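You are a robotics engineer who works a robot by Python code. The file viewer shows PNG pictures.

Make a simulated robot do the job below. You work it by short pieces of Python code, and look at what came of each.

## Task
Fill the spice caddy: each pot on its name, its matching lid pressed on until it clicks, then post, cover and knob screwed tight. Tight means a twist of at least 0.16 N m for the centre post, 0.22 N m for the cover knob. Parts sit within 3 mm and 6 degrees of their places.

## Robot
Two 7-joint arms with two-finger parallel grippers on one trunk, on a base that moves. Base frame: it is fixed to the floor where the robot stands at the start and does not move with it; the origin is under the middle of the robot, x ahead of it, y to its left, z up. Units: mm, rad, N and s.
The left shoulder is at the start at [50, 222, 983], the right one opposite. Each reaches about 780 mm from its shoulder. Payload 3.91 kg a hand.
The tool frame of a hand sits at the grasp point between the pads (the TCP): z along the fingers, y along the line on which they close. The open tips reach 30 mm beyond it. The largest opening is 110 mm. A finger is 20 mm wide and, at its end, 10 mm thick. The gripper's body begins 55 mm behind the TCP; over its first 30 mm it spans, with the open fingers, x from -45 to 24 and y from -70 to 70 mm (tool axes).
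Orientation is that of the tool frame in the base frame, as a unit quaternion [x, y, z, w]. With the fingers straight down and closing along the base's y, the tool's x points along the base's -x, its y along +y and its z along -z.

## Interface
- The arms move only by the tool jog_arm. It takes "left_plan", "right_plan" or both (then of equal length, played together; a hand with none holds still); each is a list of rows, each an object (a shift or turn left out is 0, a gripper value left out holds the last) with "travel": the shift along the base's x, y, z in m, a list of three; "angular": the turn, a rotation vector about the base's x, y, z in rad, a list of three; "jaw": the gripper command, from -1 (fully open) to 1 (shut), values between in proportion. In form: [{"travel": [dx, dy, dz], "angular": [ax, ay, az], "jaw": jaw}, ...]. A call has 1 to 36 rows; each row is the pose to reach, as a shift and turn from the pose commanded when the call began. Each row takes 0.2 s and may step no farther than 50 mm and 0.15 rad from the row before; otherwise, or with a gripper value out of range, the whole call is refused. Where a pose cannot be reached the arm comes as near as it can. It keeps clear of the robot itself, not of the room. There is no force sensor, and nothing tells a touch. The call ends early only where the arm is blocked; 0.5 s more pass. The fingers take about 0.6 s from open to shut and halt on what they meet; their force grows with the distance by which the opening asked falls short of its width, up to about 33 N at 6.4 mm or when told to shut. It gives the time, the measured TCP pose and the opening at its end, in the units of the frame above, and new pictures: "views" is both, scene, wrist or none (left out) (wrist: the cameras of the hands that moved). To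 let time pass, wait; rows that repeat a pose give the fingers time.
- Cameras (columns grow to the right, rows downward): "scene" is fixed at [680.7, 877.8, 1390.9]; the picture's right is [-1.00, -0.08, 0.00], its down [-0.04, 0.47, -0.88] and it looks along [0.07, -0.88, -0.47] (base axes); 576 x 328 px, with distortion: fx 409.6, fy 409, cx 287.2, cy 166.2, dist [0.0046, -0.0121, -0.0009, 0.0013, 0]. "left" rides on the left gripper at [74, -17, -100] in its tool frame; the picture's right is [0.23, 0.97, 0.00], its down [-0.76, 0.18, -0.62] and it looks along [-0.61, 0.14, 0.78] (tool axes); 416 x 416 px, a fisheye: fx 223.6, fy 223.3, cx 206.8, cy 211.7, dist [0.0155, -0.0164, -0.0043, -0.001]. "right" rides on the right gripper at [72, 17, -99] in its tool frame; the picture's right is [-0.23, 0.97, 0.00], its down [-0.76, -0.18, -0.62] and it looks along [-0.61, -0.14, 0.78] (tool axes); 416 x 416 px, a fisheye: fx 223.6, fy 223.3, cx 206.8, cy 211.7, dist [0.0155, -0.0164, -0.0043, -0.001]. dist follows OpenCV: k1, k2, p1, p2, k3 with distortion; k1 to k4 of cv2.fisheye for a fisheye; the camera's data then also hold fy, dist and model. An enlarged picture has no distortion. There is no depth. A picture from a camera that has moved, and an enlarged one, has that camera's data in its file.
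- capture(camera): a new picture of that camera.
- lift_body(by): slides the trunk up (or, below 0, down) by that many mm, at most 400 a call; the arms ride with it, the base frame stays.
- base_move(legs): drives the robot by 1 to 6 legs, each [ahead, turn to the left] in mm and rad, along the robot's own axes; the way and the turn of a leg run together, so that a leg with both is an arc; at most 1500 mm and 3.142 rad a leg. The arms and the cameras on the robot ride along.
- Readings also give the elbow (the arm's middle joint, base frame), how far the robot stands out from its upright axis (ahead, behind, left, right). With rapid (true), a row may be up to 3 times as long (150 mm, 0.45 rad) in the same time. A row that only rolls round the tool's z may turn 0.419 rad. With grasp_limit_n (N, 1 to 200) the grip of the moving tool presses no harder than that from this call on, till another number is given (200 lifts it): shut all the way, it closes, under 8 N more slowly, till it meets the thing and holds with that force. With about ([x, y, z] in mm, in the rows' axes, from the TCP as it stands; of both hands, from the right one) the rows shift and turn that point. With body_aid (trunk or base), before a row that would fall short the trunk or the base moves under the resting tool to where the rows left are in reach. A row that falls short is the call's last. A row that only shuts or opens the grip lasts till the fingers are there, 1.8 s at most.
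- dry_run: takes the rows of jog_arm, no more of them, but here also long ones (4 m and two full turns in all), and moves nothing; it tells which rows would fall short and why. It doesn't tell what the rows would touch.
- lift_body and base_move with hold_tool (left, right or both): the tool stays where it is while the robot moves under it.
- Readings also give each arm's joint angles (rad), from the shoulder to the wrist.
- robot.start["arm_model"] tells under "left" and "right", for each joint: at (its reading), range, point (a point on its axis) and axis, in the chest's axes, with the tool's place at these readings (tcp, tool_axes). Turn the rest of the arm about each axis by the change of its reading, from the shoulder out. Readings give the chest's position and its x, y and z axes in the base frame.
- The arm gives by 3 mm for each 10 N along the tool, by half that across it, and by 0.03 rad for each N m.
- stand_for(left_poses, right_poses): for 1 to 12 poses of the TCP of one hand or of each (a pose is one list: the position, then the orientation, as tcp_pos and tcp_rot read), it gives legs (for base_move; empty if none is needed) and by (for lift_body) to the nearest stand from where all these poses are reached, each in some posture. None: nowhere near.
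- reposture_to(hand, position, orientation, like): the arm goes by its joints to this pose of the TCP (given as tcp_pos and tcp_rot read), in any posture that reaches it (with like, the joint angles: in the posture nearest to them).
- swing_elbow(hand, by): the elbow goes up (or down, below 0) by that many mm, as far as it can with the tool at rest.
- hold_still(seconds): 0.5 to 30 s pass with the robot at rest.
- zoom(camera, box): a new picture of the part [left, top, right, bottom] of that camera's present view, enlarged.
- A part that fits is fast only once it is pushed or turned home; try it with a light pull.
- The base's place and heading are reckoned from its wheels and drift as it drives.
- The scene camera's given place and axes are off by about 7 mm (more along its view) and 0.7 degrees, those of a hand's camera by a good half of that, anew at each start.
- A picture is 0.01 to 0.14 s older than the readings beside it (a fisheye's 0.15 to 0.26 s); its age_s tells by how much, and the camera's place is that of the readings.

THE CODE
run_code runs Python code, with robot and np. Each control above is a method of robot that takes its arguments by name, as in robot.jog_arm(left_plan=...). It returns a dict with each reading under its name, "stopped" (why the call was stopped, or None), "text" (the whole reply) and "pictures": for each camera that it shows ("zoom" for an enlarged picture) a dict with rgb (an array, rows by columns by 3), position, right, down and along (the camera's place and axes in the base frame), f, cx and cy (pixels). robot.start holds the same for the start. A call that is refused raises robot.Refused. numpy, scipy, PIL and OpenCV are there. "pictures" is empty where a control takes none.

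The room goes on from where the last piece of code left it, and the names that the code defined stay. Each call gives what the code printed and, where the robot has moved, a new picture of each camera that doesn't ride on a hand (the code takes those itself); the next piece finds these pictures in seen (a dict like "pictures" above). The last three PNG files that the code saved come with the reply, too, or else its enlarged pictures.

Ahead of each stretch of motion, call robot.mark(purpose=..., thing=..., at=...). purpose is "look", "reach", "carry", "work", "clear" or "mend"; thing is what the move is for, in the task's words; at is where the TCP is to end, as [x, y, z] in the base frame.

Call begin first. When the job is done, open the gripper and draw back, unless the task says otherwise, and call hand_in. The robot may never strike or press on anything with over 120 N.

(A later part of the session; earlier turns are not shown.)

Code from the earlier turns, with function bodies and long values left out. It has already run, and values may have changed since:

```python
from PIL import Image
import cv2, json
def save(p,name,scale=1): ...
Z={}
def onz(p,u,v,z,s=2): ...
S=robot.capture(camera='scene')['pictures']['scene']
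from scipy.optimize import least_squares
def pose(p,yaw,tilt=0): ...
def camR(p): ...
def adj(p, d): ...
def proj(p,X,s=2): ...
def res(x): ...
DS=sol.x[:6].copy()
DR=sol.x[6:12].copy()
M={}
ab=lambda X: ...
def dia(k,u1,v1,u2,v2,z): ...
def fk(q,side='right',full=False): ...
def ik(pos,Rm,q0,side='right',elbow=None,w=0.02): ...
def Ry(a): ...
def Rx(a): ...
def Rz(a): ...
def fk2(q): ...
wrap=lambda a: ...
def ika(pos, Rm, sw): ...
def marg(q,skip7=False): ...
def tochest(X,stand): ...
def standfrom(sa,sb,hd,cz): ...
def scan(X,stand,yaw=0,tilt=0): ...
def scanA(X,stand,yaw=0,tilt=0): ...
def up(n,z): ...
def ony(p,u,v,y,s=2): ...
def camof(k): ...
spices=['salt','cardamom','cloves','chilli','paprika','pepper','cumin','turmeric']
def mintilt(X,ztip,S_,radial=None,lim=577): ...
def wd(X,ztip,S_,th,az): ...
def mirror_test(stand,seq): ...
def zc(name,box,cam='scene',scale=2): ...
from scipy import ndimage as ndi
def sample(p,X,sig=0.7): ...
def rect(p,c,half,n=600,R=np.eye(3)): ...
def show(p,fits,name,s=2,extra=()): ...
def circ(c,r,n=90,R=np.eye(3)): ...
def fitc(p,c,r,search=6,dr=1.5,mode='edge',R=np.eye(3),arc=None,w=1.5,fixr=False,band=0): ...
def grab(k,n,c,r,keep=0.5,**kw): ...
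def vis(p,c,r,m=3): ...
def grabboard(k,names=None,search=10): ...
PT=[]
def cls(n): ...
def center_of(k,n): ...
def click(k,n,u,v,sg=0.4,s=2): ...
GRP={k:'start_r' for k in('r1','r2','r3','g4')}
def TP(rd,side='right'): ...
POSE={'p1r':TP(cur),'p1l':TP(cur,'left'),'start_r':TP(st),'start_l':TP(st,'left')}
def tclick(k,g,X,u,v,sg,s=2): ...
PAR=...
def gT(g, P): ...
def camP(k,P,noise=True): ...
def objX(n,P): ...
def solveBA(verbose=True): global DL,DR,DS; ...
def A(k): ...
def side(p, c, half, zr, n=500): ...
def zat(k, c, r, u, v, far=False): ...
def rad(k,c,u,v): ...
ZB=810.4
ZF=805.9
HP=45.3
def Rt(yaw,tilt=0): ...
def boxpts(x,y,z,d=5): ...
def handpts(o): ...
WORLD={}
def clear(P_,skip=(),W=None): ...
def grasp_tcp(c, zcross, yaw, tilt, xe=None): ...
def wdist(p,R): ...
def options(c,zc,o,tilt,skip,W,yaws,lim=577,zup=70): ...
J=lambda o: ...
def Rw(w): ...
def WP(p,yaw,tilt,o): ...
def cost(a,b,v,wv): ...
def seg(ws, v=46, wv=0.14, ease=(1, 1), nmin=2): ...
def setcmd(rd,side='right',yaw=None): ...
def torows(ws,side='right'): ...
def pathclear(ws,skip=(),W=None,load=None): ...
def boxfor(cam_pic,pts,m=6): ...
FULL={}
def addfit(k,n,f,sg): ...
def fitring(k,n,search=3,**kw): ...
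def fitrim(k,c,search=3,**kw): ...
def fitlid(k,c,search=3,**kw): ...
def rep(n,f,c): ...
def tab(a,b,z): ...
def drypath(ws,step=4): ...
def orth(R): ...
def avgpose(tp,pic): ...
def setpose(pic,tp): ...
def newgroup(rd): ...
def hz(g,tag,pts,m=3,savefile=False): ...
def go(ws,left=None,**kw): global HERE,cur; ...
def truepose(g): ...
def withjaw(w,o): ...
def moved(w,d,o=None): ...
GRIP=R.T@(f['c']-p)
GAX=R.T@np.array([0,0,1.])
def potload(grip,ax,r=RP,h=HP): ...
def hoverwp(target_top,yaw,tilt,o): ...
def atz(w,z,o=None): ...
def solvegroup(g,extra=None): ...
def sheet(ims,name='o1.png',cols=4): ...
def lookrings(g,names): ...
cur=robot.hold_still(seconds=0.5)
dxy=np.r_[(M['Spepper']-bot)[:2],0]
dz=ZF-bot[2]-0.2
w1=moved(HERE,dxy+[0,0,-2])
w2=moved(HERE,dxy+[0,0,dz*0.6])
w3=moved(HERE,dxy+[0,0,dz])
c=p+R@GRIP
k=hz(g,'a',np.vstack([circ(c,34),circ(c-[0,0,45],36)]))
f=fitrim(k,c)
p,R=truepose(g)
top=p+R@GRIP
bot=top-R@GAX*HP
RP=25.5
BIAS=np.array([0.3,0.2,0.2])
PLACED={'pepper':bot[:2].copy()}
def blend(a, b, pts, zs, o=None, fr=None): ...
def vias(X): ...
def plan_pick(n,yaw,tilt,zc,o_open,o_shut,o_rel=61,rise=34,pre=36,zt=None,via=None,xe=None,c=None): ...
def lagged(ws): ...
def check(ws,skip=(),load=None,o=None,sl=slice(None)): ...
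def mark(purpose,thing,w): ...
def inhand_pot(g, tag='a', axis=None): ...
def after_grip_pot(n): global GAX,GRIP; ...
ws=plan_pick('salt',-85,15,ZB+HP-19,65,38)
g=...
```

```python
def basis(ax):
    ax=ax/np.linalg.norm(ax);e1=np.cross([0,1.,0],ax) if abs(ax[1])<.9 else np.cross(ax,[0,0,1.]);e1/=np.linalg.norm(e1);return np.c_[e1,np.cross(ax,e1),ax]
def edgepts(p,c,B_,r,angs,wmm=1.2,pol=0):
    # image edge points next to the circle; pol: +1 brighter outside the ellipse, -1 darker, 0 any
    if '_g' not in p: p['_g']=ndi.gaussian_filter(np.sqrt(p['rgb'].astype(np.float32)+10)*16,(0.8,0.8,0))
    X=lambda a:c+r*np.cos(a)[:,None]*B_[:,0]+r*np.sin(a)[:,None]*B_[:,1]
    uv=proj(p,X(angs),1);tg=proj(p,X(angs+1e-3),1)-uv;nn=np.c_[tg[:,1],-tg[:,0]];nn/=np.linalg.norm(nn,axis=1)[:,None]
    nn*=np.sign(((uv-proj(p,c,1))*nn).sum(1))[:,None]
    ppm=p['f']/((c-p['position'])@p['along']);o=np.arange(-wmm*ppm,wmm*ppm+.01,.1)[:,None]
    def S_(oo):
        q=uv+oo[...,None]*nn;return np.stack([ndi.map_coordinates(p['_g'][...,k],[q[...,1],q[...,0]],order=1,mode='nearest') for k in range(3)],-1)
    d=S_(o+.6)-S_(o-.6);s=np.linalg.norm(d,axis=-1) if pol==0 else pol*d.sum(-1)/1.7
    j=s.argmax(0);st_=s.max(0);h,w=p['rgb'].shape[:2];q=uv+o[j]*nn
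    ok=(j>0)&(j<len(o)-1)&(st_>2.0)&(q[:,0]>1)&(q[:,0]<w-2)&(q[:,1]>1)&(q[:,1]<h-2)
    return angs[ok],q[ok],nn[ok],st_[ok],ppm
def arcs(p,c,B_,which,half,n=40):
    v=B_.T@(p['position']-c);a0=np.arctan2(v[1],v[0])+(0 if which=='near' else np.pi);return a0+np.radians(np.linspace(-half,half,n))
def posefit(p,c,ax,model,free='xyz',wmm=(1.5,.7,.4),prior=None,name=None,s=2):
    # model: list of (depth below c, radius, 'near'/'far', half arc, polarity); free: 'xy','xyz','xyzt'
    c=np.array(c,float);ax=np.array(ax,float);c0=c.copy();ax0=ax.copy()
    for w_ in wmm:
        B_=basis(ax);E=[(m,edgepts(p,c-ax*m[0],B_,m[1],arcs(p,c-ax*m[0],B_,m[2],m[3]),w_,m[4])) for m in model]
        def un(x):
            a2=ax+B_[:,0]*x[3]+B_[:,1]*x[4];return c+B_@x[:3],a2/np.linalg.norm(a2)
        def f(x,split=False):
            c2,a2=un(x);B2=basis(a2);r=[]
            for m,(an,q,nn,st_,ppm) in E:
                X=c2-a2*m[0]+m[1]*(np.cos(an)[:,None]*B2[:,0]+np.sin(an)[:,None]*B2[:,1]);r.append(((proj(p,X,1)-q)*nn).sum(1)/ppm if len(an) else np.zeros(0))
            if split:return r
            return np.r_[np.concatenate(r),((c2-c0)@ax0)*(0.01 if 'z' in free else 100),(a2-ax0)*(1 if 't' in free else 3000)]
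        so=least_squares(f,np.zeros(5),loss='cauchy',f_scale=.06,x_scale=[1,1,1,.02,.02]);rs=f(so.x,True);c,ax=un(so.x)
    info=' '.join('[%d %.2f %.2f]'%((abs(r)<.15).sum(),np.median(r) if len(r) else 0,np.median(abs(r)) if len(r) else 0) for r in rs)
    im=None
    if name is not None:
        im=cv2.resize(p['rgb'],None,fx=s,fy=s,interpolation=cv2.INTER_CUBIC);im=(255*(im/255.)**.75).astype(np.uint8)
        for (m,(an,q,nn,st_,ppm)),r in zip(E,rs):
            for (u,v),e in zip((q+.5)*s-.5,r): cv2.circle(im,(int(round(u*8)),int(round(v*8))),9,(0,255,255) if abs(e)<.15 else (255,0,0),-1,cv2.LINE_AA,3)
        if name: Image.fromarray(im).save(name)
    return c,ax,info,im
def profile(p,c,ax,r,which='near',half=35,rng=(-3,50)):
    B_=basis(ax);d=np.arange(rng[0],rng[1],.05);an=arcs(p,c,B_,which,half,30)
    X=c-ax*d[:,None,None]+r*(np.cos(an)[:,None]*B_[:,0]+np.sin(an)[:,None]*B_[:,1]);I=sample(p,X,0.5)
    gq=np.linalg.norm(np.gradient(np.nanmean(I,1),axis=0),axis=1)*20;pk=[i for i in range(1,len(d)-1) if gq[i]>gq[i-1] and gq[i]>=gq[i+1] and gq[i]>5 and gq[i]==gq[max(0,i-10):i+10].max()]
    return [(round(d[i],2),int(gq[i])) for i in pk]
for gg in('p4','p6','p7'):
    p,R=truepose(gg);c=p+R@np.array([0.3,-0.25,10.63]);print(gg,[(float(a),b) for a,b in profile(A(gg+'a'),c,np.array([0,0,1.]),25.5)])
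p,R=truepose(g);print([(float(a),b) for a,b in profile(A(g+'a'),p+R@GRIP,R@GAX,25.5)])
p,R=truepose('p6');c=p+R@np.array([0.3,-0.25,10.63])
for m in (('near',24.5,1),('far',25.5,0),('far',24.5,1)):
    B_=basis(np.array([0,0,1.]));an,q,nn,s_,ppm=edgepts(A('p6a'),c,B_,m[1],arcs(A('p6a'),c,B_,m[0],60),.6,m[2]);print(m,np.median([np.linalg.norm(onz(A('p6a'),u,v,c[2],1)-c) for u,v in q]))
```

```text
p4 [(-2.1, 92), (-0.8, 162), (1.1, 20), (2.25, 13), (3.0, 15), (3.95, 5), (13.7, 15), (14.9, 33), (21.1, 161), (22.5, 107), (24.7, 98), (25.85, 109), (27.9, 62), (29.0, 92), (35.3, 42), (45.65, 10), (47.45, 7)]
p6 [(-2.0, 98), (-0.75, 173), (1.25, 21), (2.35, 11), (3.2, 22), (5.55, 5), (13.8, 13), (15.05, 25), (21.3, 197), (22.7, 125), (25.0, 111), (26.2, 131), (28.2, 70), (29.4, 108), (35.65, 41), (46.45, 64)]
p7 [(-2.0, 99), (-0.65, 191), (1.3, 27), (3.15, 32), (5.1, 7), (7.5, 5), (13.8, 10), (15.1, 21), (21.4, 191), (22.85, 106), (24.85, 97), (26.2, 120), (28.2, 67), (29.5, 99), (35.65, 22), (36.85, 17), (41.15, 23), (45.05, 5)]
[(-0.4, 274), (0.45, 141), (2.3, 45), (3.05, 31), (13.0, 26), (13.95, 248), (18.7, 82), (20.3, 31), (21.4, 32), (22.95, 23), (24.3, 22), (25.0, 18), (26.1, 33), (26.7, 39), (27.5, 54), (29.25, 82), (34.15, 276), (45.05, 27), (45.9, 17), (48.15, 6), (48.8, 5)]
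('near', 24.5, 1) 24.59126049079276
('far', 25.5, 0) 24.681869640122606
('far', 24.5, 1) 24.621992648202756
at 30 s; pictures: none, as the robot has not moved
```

```python
POTM=[(0,24.6,'near',85,1),(0,24.6,'far',85,1)]
for gg in('p3','p4','p6','p7'):
    p,R=truepose(gg);c=p+R@np.array([0.3,-0.25,10.63]) if gg!='p3' else M['pepper']
    for fr in('xyz','xyzt'):
        c2,ax,info,_=posefit(A(gg+'a'),c,[0,0,1.],POTM,fr);print(gg,fr,R.T@(c2-p),c2-c,np.degrees(ax[:2]),info)
p,R=truepose(g)
for fr in('xyzt','xyz'):
    c2,ax,info,im=posefit(A(g+'a'),p+R@GRIP,R@GAX,POTM,fr,name='o1.png');print(fr,R.T@(c2-p),c2,np.degrees(ax[:2]),info)
c2,ax,info,im=posefit(A('sc'),np.r_[PLACED['pepper'],ZF+HP],[0,0,1.],POTM,'xy',name='o2.png');print(c2,info,profile(A('sc'),c2,ax,25.5))
for r_ in(25.5,25.8):
    p,R=truepose('p7');print(r_,[(float(a),b) for a,b in profile(A('p7a'),p+R@np.array([0.3,-0.25,10.63]),np.array([0,0,1.]),r_) if b>20],[(float(a),b) for a,b in profile(A('sc'),c2,ax,r_) if b>20])
```

```text
p3 xyz [-1.56 -2.22 61.78] [ 0.   -0.17 -0.28] [ 0. -0.] [40 -0.00 0.04] [40 0.00 0.04]
p3 xyzt [-1.55 -2.2  61.76] [ 0.03 -0.16 -0.26] [0.25 0.03] [40 -0.00 0.03] [40 0.00 0.02]
p4 xyz [ 0.21 -0.21 10.64] [ 0.05 -0.09 -0.01] [0. 0.] [40 -0.00 0.02] [40 0.00 0.03]
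p4 xyzt [ 0.17 -0.22 10.7 ] [ 0.04 -0.13 -0.07] [0.01 0.08] [39 0.00 0.02] [40 -0.00 0.03]
p6 xyz [ 0.2  -0.2  10.69] [ 0.06 -0.1  -0.06] [ 0. -0.] [35 -0.01 0.04] [40 0.01 0.03]
p6 xyzt [ 0.29 -0.17 10.52] [ 0.08 -0.01  0.11] [ 0.04 -0.22] [37 -0.01 0.02] [40 0.00 0.03]
p7 xyz [ 0.21 -0.21 10.78] [ 0.05 -0.09 -0.15] [ 0. -0.] [39 -0.00 0.02] [39 0.00 0.03]
p7 xyzt [ 0.28 -0.19 10.67] [ 0.06 -0.02 -0.04] [ 0.04 -0.14] [39 -0.01 0.02] [39 0.00 0.03]
xyzt [-3.85 -0.18 11.7 ] [ 770.76 -530.13  855.12] [ 0.03 -0.11] [24 0.01 0.04] [19 -0.00 0.03]
xyz [-3.98 -0.19 11.89] [ 770.76 -530.3   854.96] [-0. -0.] [24 0.02 0.04] [19 -0.00 0.03]
[790.87 239.27 851.2 ] [26 0.10 0.11] [17 0.18 0.18] [(np.float64(-0.75), 244), (np.float64(0.6), 116), (np.float64(3.05), 10), (np.float64(4.6), 21), (np.float64(6.8), 6), (np.float64(13.7), 117), (np.float64(19.75), 211), (np.float64(21.15), 115), (np.float64(23.15), 83), (np.float64(24.3), 93), (np.float64(26.15), 50), (np.float64(27.45), 102), (np.float64(33.65), 62), (np.float64(34.95), 10), (np.float64(37.05), 12), (np.float64(39.85), 36), (np.float64(43.15), 8), (np.float64(44.9), 7), (np.float64(46.1), 8)]
25.5 [(-2.0, 99), (-0.65, 191), (1.3, 27), (3.15, 32), (15.1, 21), (21.4, 191), (22.85, 106), (24.85, 97), (26.2, 120), (28.2, 67), (29.5, 99), (35.65, 22), (41.15, 23)] [(-0.75, 244), (0.6, 116), (4.6, 21), (13.7, 117), (19.75, 211), (21.15, 115), (23.15, 83), (24.3, 93), (26.15, 50), (27.45, 102), (33.65, 62), (39.85, 36)]
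25.8 [(-2.75, 90), (-1.25, 177), (0.7, 28), (2.45, 32), (14.25, 23), (20.65, 195), (21.8, 102), (24.0, 91), (25.45, 112), (27.25, 65), (28.55, 102), (34.65, 22), (40.2, 23)] [(-1.0, 237), (0.35, 114), (4.35, 21), (13.45, 116), (19.5, 203), (20.65, 111), (22.9, 84), (24.0, 95), (25.9, 48), (27.05, 103), (33.35, 61), (39.6, 38)]
at 30 s; pictures: o1.png, o2.png
```

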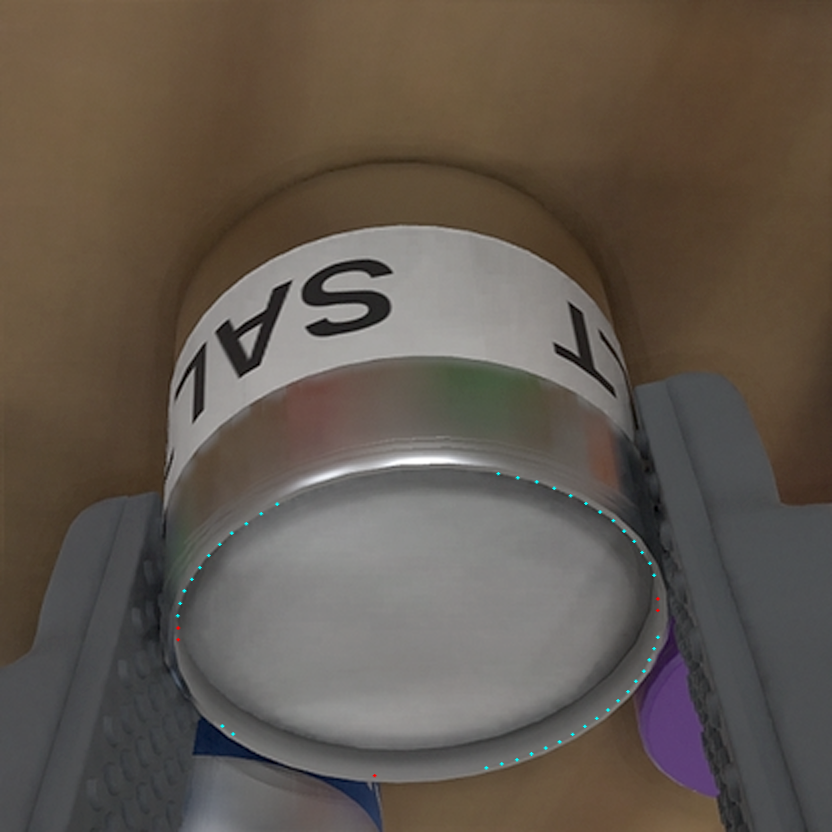

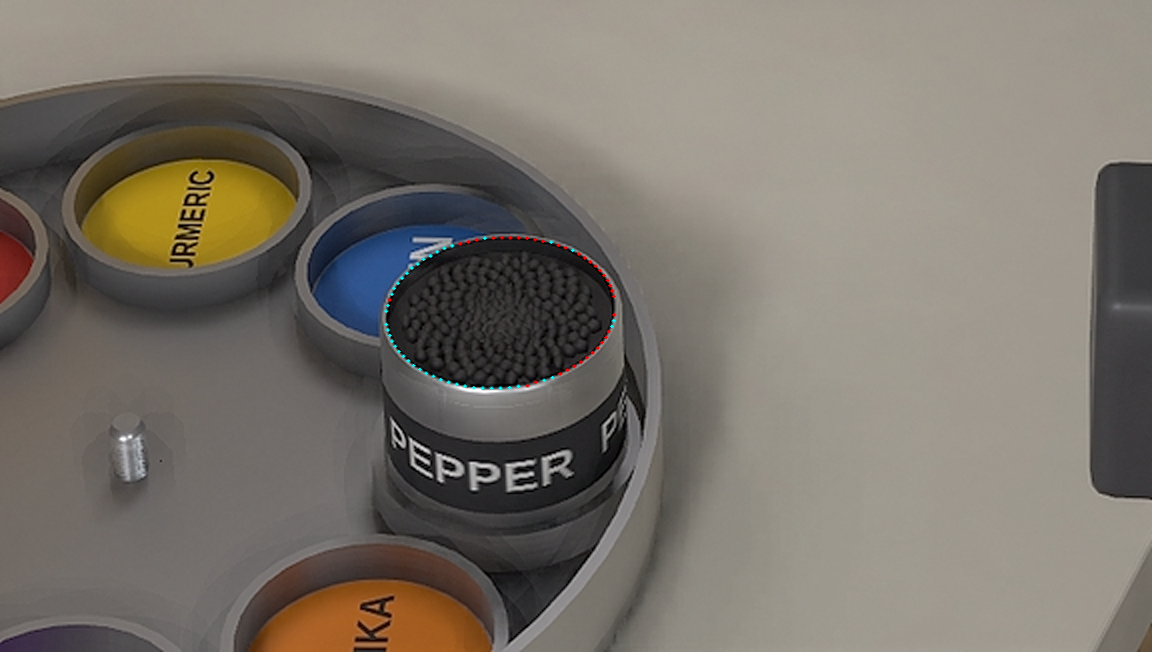

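```python
POTM2=POTM+[(13.1,26.2,'near',62,0),(33.15,26.2,'near',62,0)]
def inhand_pot(g,tag='a',free='xyz'):
    p,R=truepose(g);c=p+R@GRIP;ax=R@GAX
    k=hz(g,tag,np.vstack([circ(c,32),circ(c-ax*50,34)]))
    c2,a2,info,im=posefit(A(k),c,ax,POTM2,free,wmm=(2.5,1.2,.6,.4),name='')
    c3,a3,info3,_=posefit(A(k),c2,a2,POTM2,'xyzt',wmm=(.6,.4))
    print('in hand',R.T@(c2-p),'was',GRIP,info,'| tilt free',R.T@(c3-p),np.degrees(a3[:2]));return k,im,R.T@(c2-p)
def after_grip_pot(n):
    global GRIP,GAX
    g=newgroup(cur);p,R=POSE[g];GAX=R.T@np.array([0,0,1.]);GRIP=R.T@(np.r_[M[n][:2],ZB+HP]-p);GRIP[1]=-0.2
    k=hz(g,'r',circ(p+R@GRIP,36));f=fitrim(k,p+R@GRIP,5);GRIP=R.T@(f['c']-p)
    k,im,GRIP=inhand_pot(g);WORLD.pop(n,None);Image.fromarray(im).save('o1.png');return g
GRIP=np.array([-3.9,-.19,11.8]);k,im,GRIP=inhand_pot(g,'b');Image.fromarray(im).save('o1.png')
def plan_carry(X0,target_top,yaw,o,lift=40,down=36,zt=None,via=None,fr=None):
    wh=hoverwp(target_top,yaw,np.degrees(HERE[4]),o);a=withjaw(HERE,o);a1=moved(a,[0,0,lift]);b1=moved(wh,[0,0,down]);zt=zt or max(a1[2],b1[2])+14
    v=vias(X0)[::-1] if via is None else via
    return [moved(a,[0,0,6]),moved(a,[0,0,lift*.45]),a1]+seg([a1,*blend(a1,b1,v,[zt]*len(v),o,fr),b1])+[moved(wh,[0,0,down*.45]),moved(wh,[0,0,3]),wh,wh]
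ws=plan_carry(M['salt'],np.r_[M['Ssalt'][:2],820+HP],36,38,lift=54,down=38)
ok=check(ws,skip=('caddy',),load=potload(GRIP,GAX),o=51)
```

```text
in hand [-3.73 -0.17 11.47] was [-3.9  -0.19 11.8 ] [24 0.04 0.04] [20 0.02 0.04] [39 -0.00 0.04] [39 -0.01 0.03] | tilt free [-3.72 -0.15 11.42] [ 0.08 -0.14]
rows 28 clear (16.0, 'cumin', 0) reach 299..570
every row is in reach
at 30 s; pictures: scene, o1.png
```

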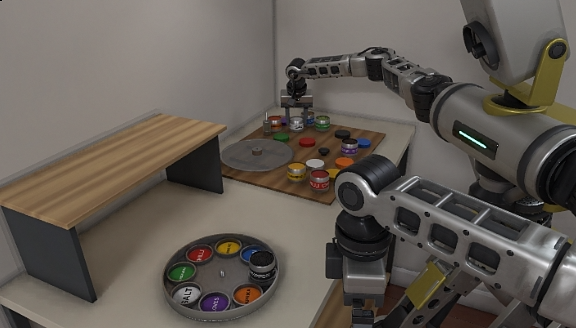

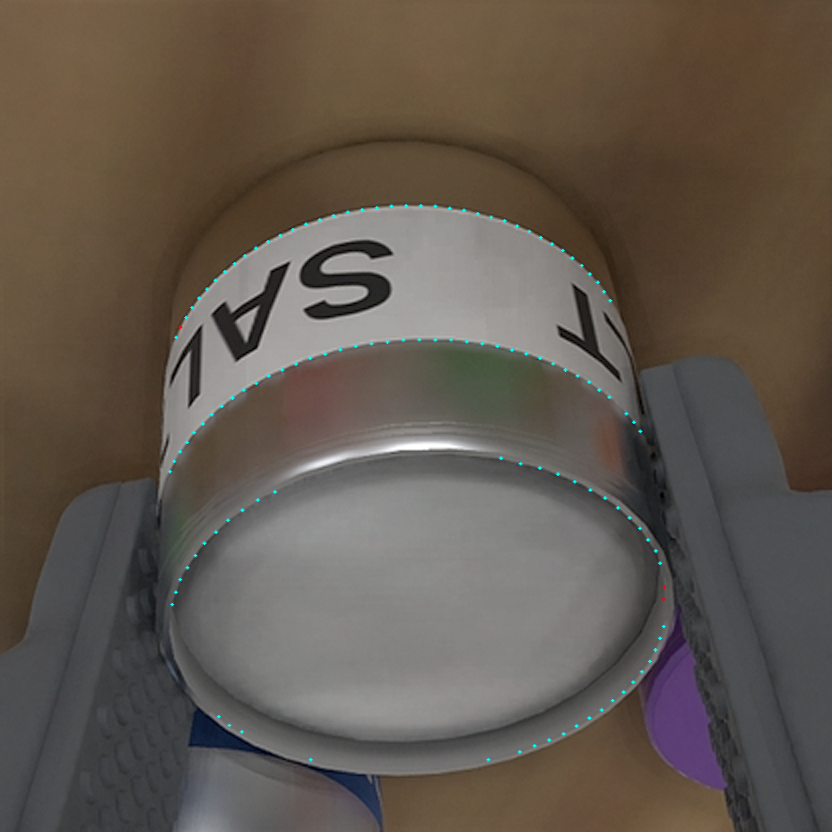

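```python
def lookrings(g,names=None,quiet=False):
    ims=[];good=[]
    for n in (names or [s for s in spices if s not in PLACED]):
        n='S'+n;pf=adj(FULL[g],DR);uv=proj(pf,M[n],1)[0]
        if not(5<uv[0]<411 and 5<uv[1]<290): continue
        try: k=hz(g,n,circ(M[n],33))
        except Exception as e: print(n,e);continue
        f=fitring(k,n,2.5)
        if f is None: continue
        ok=f['inl']>=.6 and abs(f['r']-27.95)<.35 and f['rms']<.13
        if ok: addfit(k,n,f,.08 if f['inl']>.85 else .15);good.append(n[1:]+'(%.2f %.2f)'%(f['r'],f['inl']))
    print('rings',*good)
def lookpots(g,skip=()):
    good=[]
    for n in PLACED:
        if n in skip or n in LIDDED: continue
        c=M[n+'@'];uv=proj(adj(FULL[g],DR),c,1)[0]
        if not(5<uv[0]<411 and 5<uv[1]<270): continue
        k=hz(g,n+'@',circ(c,32));f=fitrim(k,c,2.5)
        if f is None or f['inl']<.6: continue
        c2,_,info,_=posefit(A(k),f['c'],[0,0,1.],POTM,'xy',wmm=(.7,.4));cnt=[int(x[1:]) for x in info.split() if x[0]=='[']
        if min(cnt)>=18: PT.append((k,n+'@',*proj(A(k),c2,1)[0],.12));good.append(n+str(cnt))
    print('pots',*good)
LIDDED={};M['pepper@']=np.array([790.8,239.3,ZF+HP+.1])
RINGM=[(0,26.5,'near',65,0),(0,29.4,'near',65,0)]
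def scene_check(top,ax,ring=None,model=None,name='sc'):
    pf=adj(S,DS);b=boxfor(pf,np.vstack([circ(top+[0,0,10],36),circ(top-[0,0,52],36)]),2);zc(name,b)
    c2,a2,info,im=posefit(A(name),top,ax,model or POTM2,'xy',wmm=(1.2,.7,.4),name='');print('scene says',c2-top,info);return im
def pad(im,h,w):
    o=np.zeros((h,w,3),np.uint8);o[:im.shape[0],:im.shape[1]]=im[:h,:w];return o
def measure_pot(n):
    global GRIP
    g=newgroup(cur);lookrings(g,[s for s in spices if s not in PLACED and s!=n]);lookpots(g)
    if any(GRP.get(o[0])==g for o in PT): solvegroup(g)
    k,im,GRIP=inhand_pot(g);p,R=truepose(g);top=p+R@GRIP;ax=R@GAX;bot=top-ax*HP
    c2,_,info,im2=posefit(A(k),M['S'+n],[0,0,1.],RINGM,'xy',wmm=(1.2,.7,.4),name='');print('own ring',c2-M['S'+n],info)
    print('bottom',bot,'off ring',(bot-M['S'+n])[:2],'axis',np.degrees(ax[:2]),'true-cmd',p-HERE[:3])
    i3=scene_check(top,ax);Image.fromarray(np.hstack([np.maximum(im,im2),pad(i3[:,160:992],832,832)])).save('o1.png');return g,bot,c2
mark('carry','salt pot',moved(ws[-1],[0,0,-14]));go(ws);g,bot,c2=measure_pot('salt');save(FULL[g],'full.png',2)
```

```text
t 36.1 rows 28 err [-0.2 -0.3 -1.9] rot [0.001 0.001 0.001] open 50.7 chest [302.8, 128.9, 1090.6] elbow [696.0, 49.9, 1058.0]
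   q [ 1.452  0.012 -1.377  0.62  -1.878  1.335 -2.82 ]
rings
pots
in hand [-3.68 -0.08 11.25] was [-3.73 -0.17 11.47] [15 -0.00 0.04] [11 -0.24 0.24] [36 -0.03 0.03] [38 0.02 0.03] | tilt free [-3.45 -0.04 10.72] [-0.04 -0.16]
own ring [-0.56 -0.65 -0.  ] [21 -0.11 0.14] [21 0.13 0.13]
bottom [929.01 306.49 818.86] off ring [-0.07  0.09] axis [0.21 0.03] true-cmd [ 0.56  0.31 -1.14]
scene says [-0.5  -2.17  0.  ] [9 -0.05 0.10] [5 0.04 0.04] [18 0.01 0.05] [40 0.01 0.04]
at 36 s; pictures: scene, sc.png, o1.png, full.png
```

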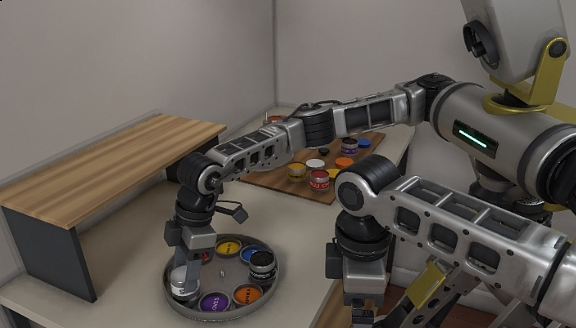

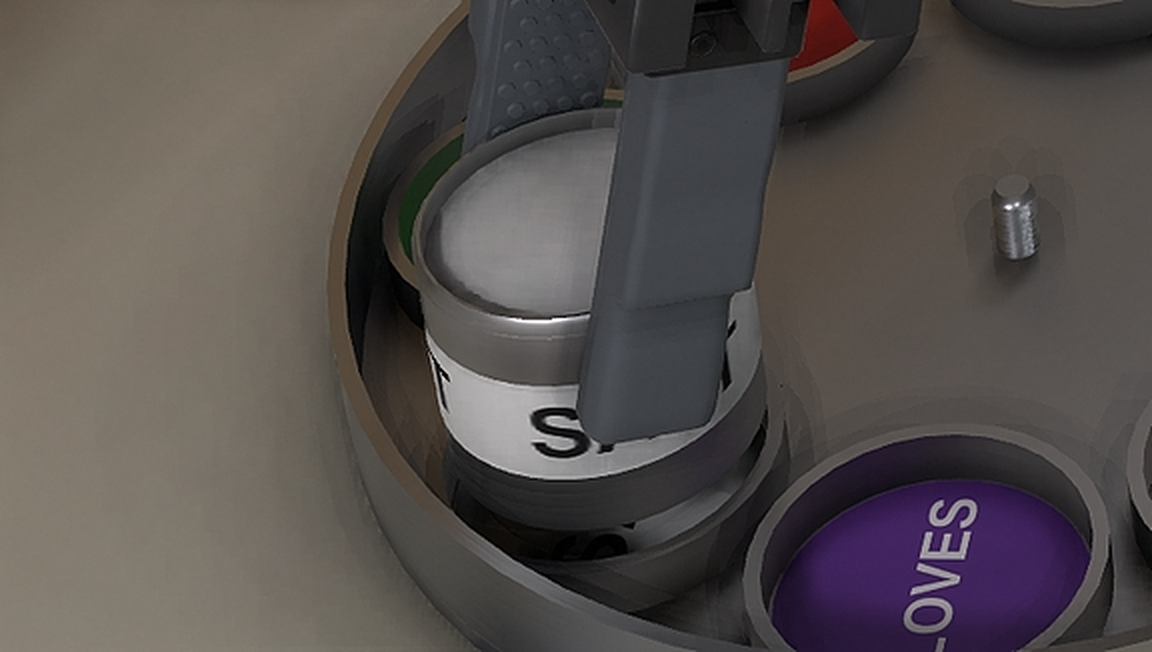

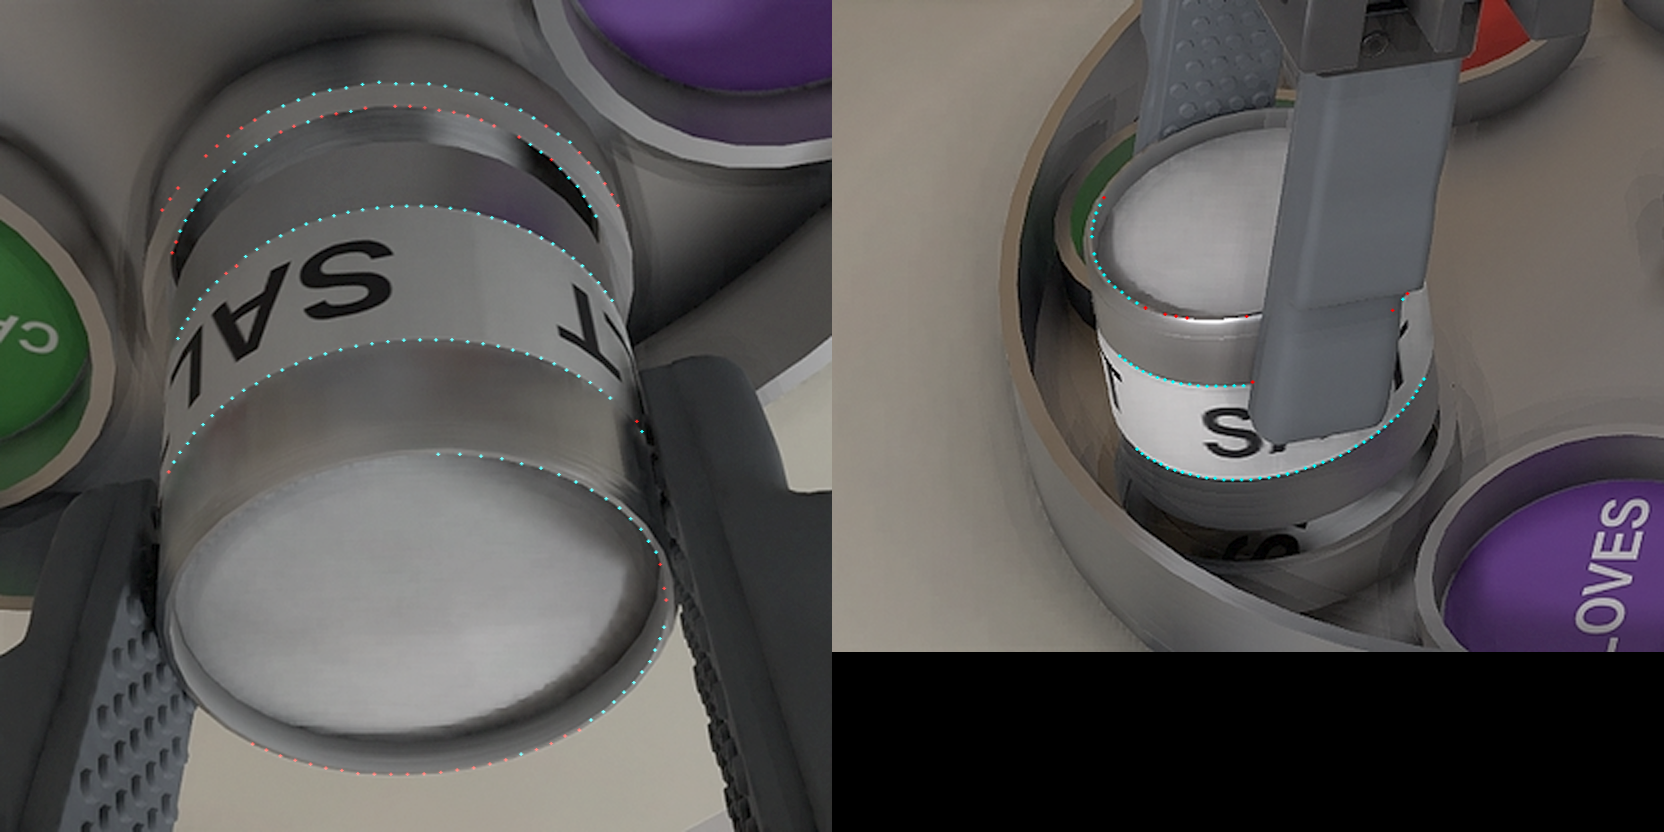

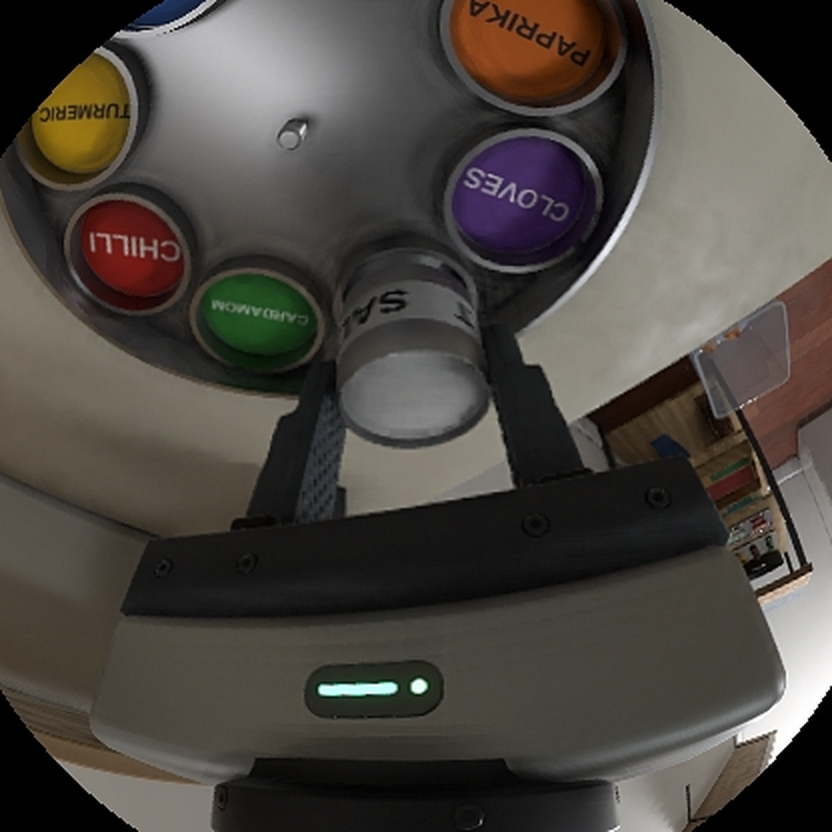

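```python
def lookrings(g,names=None,verbose=False):
    ks=[]
    for n in (names or [s for s in spices if s not in PLACED]):
        n='S'+n;pf=adj(FULL[g],DR);uv=proj(pf,M[n],1)[0]
        if not(8<uv[0]<408 and 8<uv[1]<270): continue
        ks.append((g+n if g+n in Z else hz(g,n,circ(M[n],34)),n))
    for ps in(0,1):
        PT[:]=[o for o in PT if not(GRP.get(o[0])==g and o[1][0]=='S')];good=[]
        for k,n in ks:
            f=fitc(A(k),M[n],27.95,search=(4,1)[ps],dr=(1.2,.4)[ps],mode='band',band=2.9)
            if f is None: continue
            if verbose: rep(n,f,M[n])
            if f['inl']>=.6 and abs(f['r']-27.95)<(1.2,.3)[ps] and f['rms']<(.17,.13)[ps]: addfit(k,n,f,.08 if f['inl']>.85 else .15);good.append(n[1:]+'(%.2f %.2f)'%(f['r'],f['inl']))
        if ps==0 and good: solvegroup(g)
    print('rings',*good)
def measure_pot(n,g=None,verbose=False):
    global GRIP
    g=g or newgroup(cur);lookrings(g,[s for s in spices if s not in PLACED and s!=n],verbose);lookpots(g)
    if any(GRP.get(o[0])==g for o in PT): solvegroup(g)
    k,im,_=inhand_pot(g);p,R=truepose(g)
    c2,_,info,_=posefit(A(k),p+R@GRIP,R@GAX,POTM2,'xy',wmm=(1,.6,.4));print('same depth',R.T@(c2-p));top=c2;ax=R@GAX;bot=top-ax*HP
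    c2,_,info,im2=posefit(A(k),M['S'+n],[0,0,1.],RINGM,'xy',wmm=(1.2,.7,.4),name='');print('own ring',c2-M['S'+n],info)
    print('bottom',bot,'off ring',(bot-M['S'+n])[:2],'axis',np.degrees(ax[:2]),'true-cmd',p-HERE[:3])
    i3=scene_check(top,ax);Image.fromarray(np.hstack([np.maximum(im,im2),pad(i3[:,160:992],832,832)])).save('o1.png');return g,bot,c2
GRIP=np.array([-3.73,-.17,11.47])
g,bot,c2=measure_pot('salt',g,True)
```

```text
Scardamom  [954.82 249.63 815.75] d [-1.73  0.38] r 27.42 inl 0.98 rms 0.07
Scloves    [869.37 325.98 815.75] d [ 0.13 -1.4 ] r 27.36 inl 0.99 rms 0.07
Schilli    [934.3  191.02 815.75] d [-1.27  1.61] r 27.46 inl 1.00 rms 0.06
Spaprika   [813.51 299.13 815.75] d [ 1.41 -0.78] r 27.34 inl 0.78 rms 0.07
Sturmeric  [878.31 164.22 815.75] d [-0.11  2.28] r 27.37 inl 1.00 rms 0.06
group [-1.0109 -0.191   3.0968 -0.      0.0008  0.    ] res [0.04 0.03 0.03 0.03 0.03]
Scardamom  [956.57 249.29 815.75] d [0.02 0.04] r 28.01 inl 0.97 rms 0.06
Scloves    [869.23 327.36 815.75] d [-0.01 -0.02] r 27.98 inl 0.99 rms 0.07
Schilli    [935.6  189.38 815.75] d [ 0.03 -0.04] r 28.04 inl 1.00 rms 0.06
Spaprika   [812.13 299.91 815.75] d [0.04 0.  ] r 27.96 inl 0.78 rms 0.08
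Sturmeric  [878.39 161.97 815.75] d [-0.03  0.02] r 27.99 inl 1.00 rms 0.06
rings cardamom(28.01 0.97) cloves(27.98 0.99) chilli(28.04 1.00) paprika(27.96 0.78) turmeric(27.99 1.00)
pots
group [-0.9918 -0.1936  3.0768 -0.      0.0009  0.    ] res [0.04 0.03 0.03 0.05 0.03]
in hand [-3.36 -0.05 10.51] was [-3.73 -0.17 11.47] [15 -0.05 0.09] [23 -0.04 0.10] [36 -0.04 0.05] [32 0.07 0.07] | tilt free [-3.39 -0.04 10.6 ] [-0.   -0.08]
same depth [-3.77 -0.09 11.48]
own ring [-0.07 -0.06 -0.  ] [32 -0.09 0.09] [25 0.10 0.10]
bottom [928.09 306.37 821.73] off ring [-0.99 -0.02] axis [0.27 0.03] true-cmd [-0.43  0.11  1.94]
scene says [-0.77  0.74  0.  ] [5 0.05 0.15] [0 0.04 0.33] [18 -0.04 0.07] [39 0.03 0.04]
at 36 s; pictures: sc.png, o1.png
```

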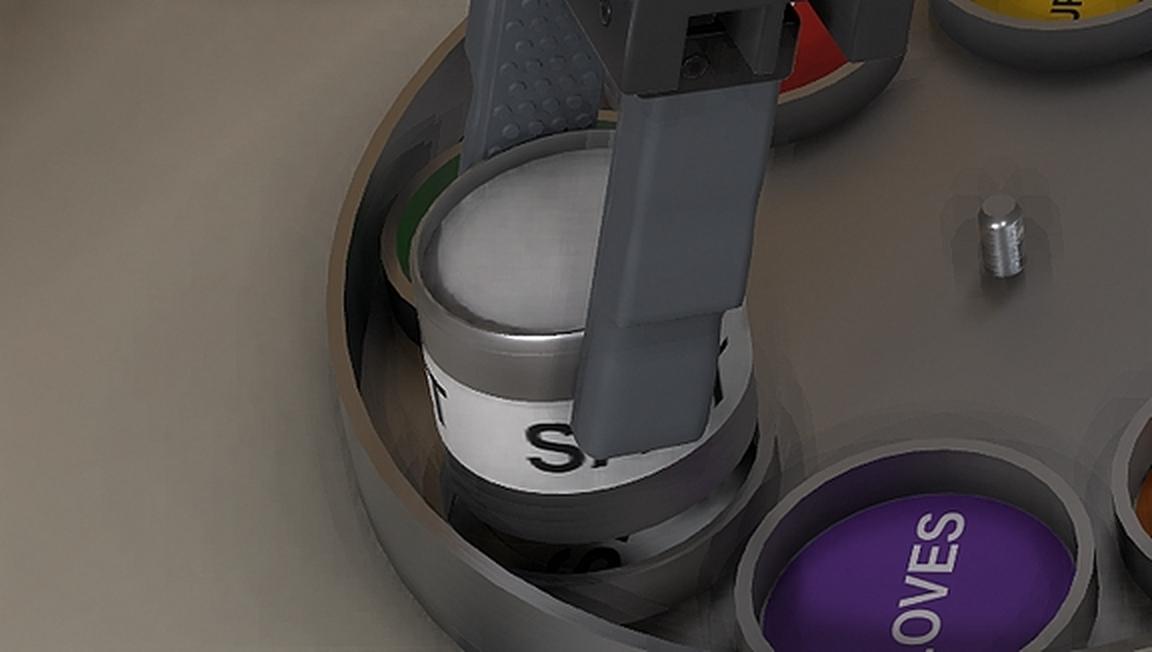

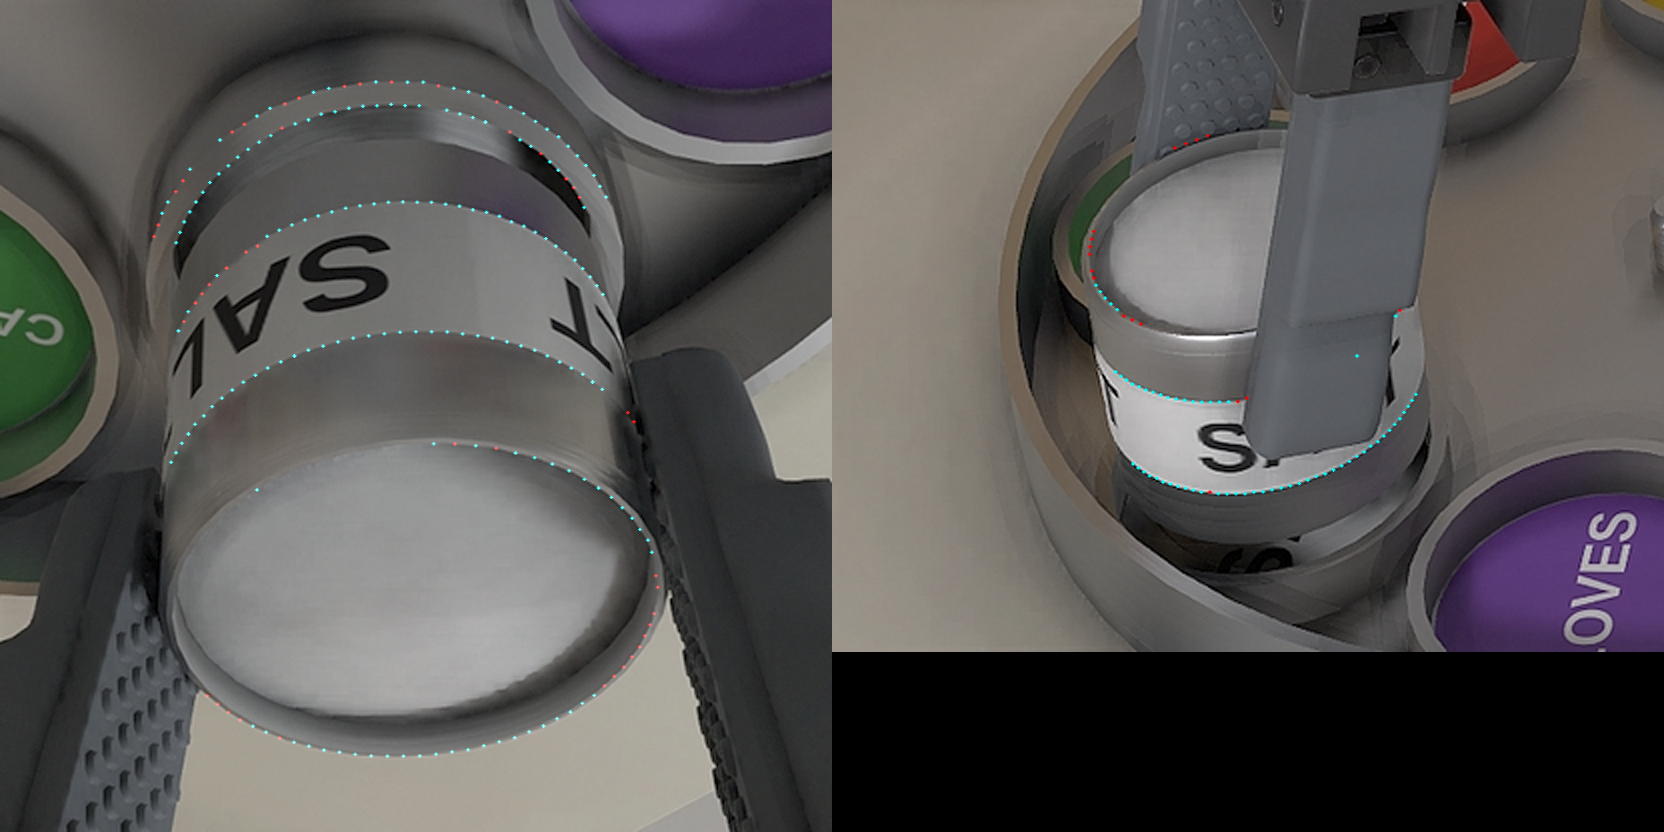

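```python
def dropgroup(g):
    PT[:]=[o for o in PT if GRP.get(o[0])!=g];PAR.pop('g_'+g,None);POSE.pop(g,None)
    for k in [k for k in GRP if GRP[k]==g]: GRP.pop(k)
dropgroup(g);cur=robot.hold_still(seconds=0.5);print(np.array(cur['right_tcp_pos'])-HERE[:3])
g,bot,c2=measure_pot('salt')
```

```text
[-0.36 -0.07 -1.82]
group [-0.4471 -0.8903  0.3312  0.0003  0.0008 -0.0007] res [0.05 0.03 0.02 0.04 0.02]
rings cardamom(28.01 0.97) cloves(27.97 0.99) chilli(28.03 1.00) paprika(27.95 0.78) turmeric(27.98 1.00)
pots
group [-0.4297 -0.8979  0.325   0.0003  0.001  -0.0007] res [0.05 0.03 0.02 0.04 0.03]
in hand [-3.47 -0.04 10.71] was [-3.73 -0.17 11.47] [17 -0.04 0.12] [13 -0.07 0.16] [35 -0.09 0.09] [31 0.04 0.04] | tilt free [-3.41 -0.03 10.65] [ 0.02 -0.05]
same depth [-3.77 -0.1  11.48]
own ring [-0.06  0.08 -0.  ] [27 -0.10 0.10] [29 0.10 0.10]
bottom [928.42 305.91 819.06] off ring [-0.65 -0.49] axis [0.28 0.  ] true-cmd [-0.09 -0.38 -0.73]
scene says [-0.22 -0.6   0.  ] [8 0.01 0.06] [3 0.12 0.12] [19 -0.01 0.06] [39 0.01 0.04]
at 37 s; pictures: scene, sc.png, o1.png
```

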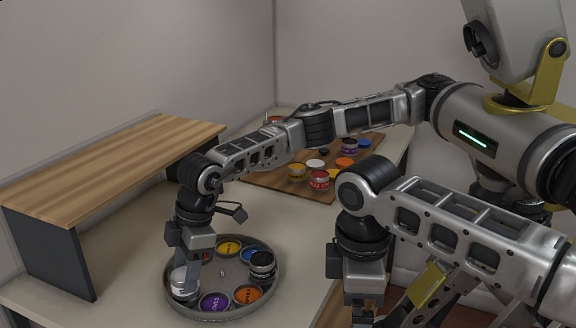

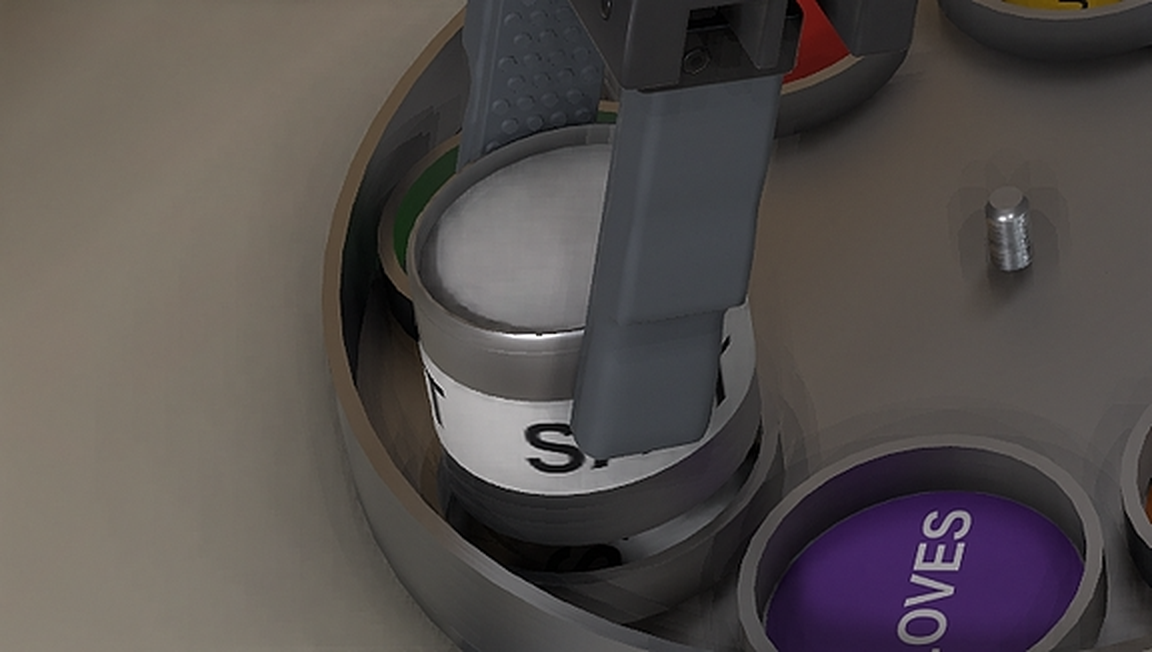

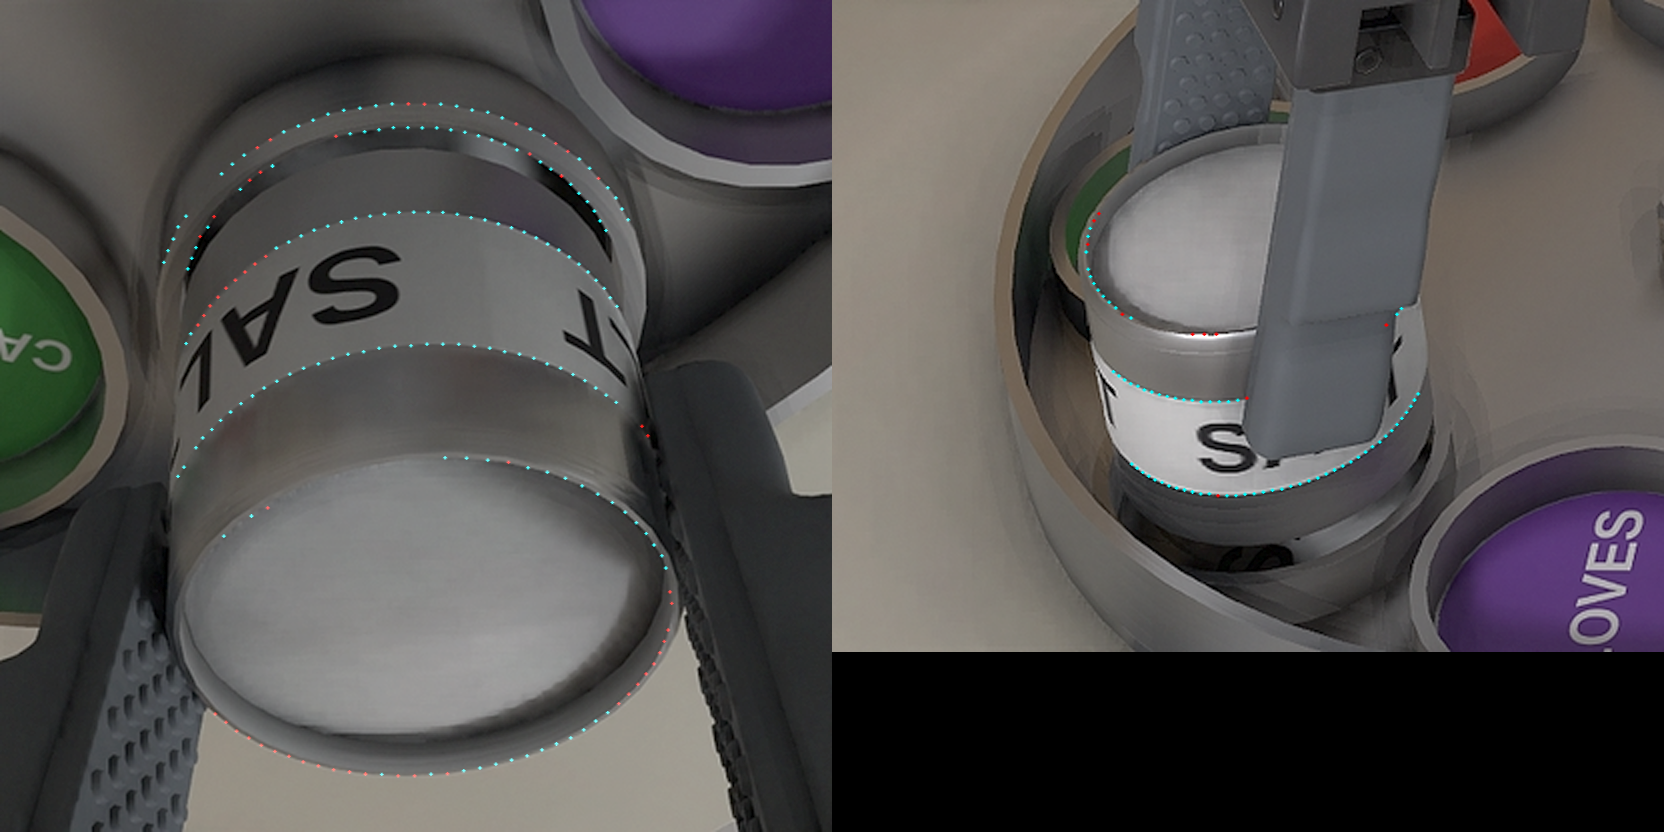

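```python
def lower_pot(n,dxy,dz):
    d=np.r_[dxy,0];w1=moved(HERE,d+[0,0,-.5]);w2=moved(HERE,d+[0,0,-4]);w3=moved(HERE,d+[0,0,dz*.75]);w4=moved(HERE,d+[0,0,dz])
    go([w1,w2,w3,w4,w4,w4]);g,bot,c2=measure_pot(n);return g,bot
g,bot=lower_pot('salt',[.85,.65],-13.5)
```

```text
t 37.9 rows 6 err [ 0.7 -0.4 -0.7] rot [0.001 0.001 0.001] open 50.7 chest [302.6, 128.8, 1090.6] elbow [697.5, 57.8, 1054.7]
   q [ 1.431  0.002 -1.382  0.595 -1.881  1.309 -2.833]
group [-0.4985 -1.2735  0.4065 -0.0003  0.0007 -0.0009] res [0.02 0.01 0.03 0.04 0.03]
rings cardamom(27.99 0.88) cloves(28.00 1.00) chilli(28.05 1.00) paprika(27.95 0.92) turmeric(27.99 0.94)
pots
group [-0.4901 -1.2725  0.3995 -0.0003  0.0009 -0.0009] res [0.02 0.02 0.02 0.04 0.03]
in hand [-3.48 -0.05 10.75] was [-3.73 -0.17 11.47] [17 -0.05 0.09] [20 -0.04 0.12] [35 -0.02 0.06] [35 0.03 0.04] | tilt free [-3.46 -0.07 10.79] [ 0.02 -0.11]
same depth [-3.75 -0.11 11.48]
own ring [-0.11  0.09 -0.  ] [29 -0.07 0.08] [27 0.11 0.11]
bottom [929.64 305.81 806.14] off ring [ 0.57 -0.59] axis [ 0.24 -0.01] true-cmd [ 0.24 -1.12 -0.16]
scene says [-0.27 -0.53  0.  ] [8 -0.05 0.07] [4 0.15 0.20] [20 -0.02 0.06] [38 0.03 0.05]
at 38 s; pictures: scene, sc.png, o1.png
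```

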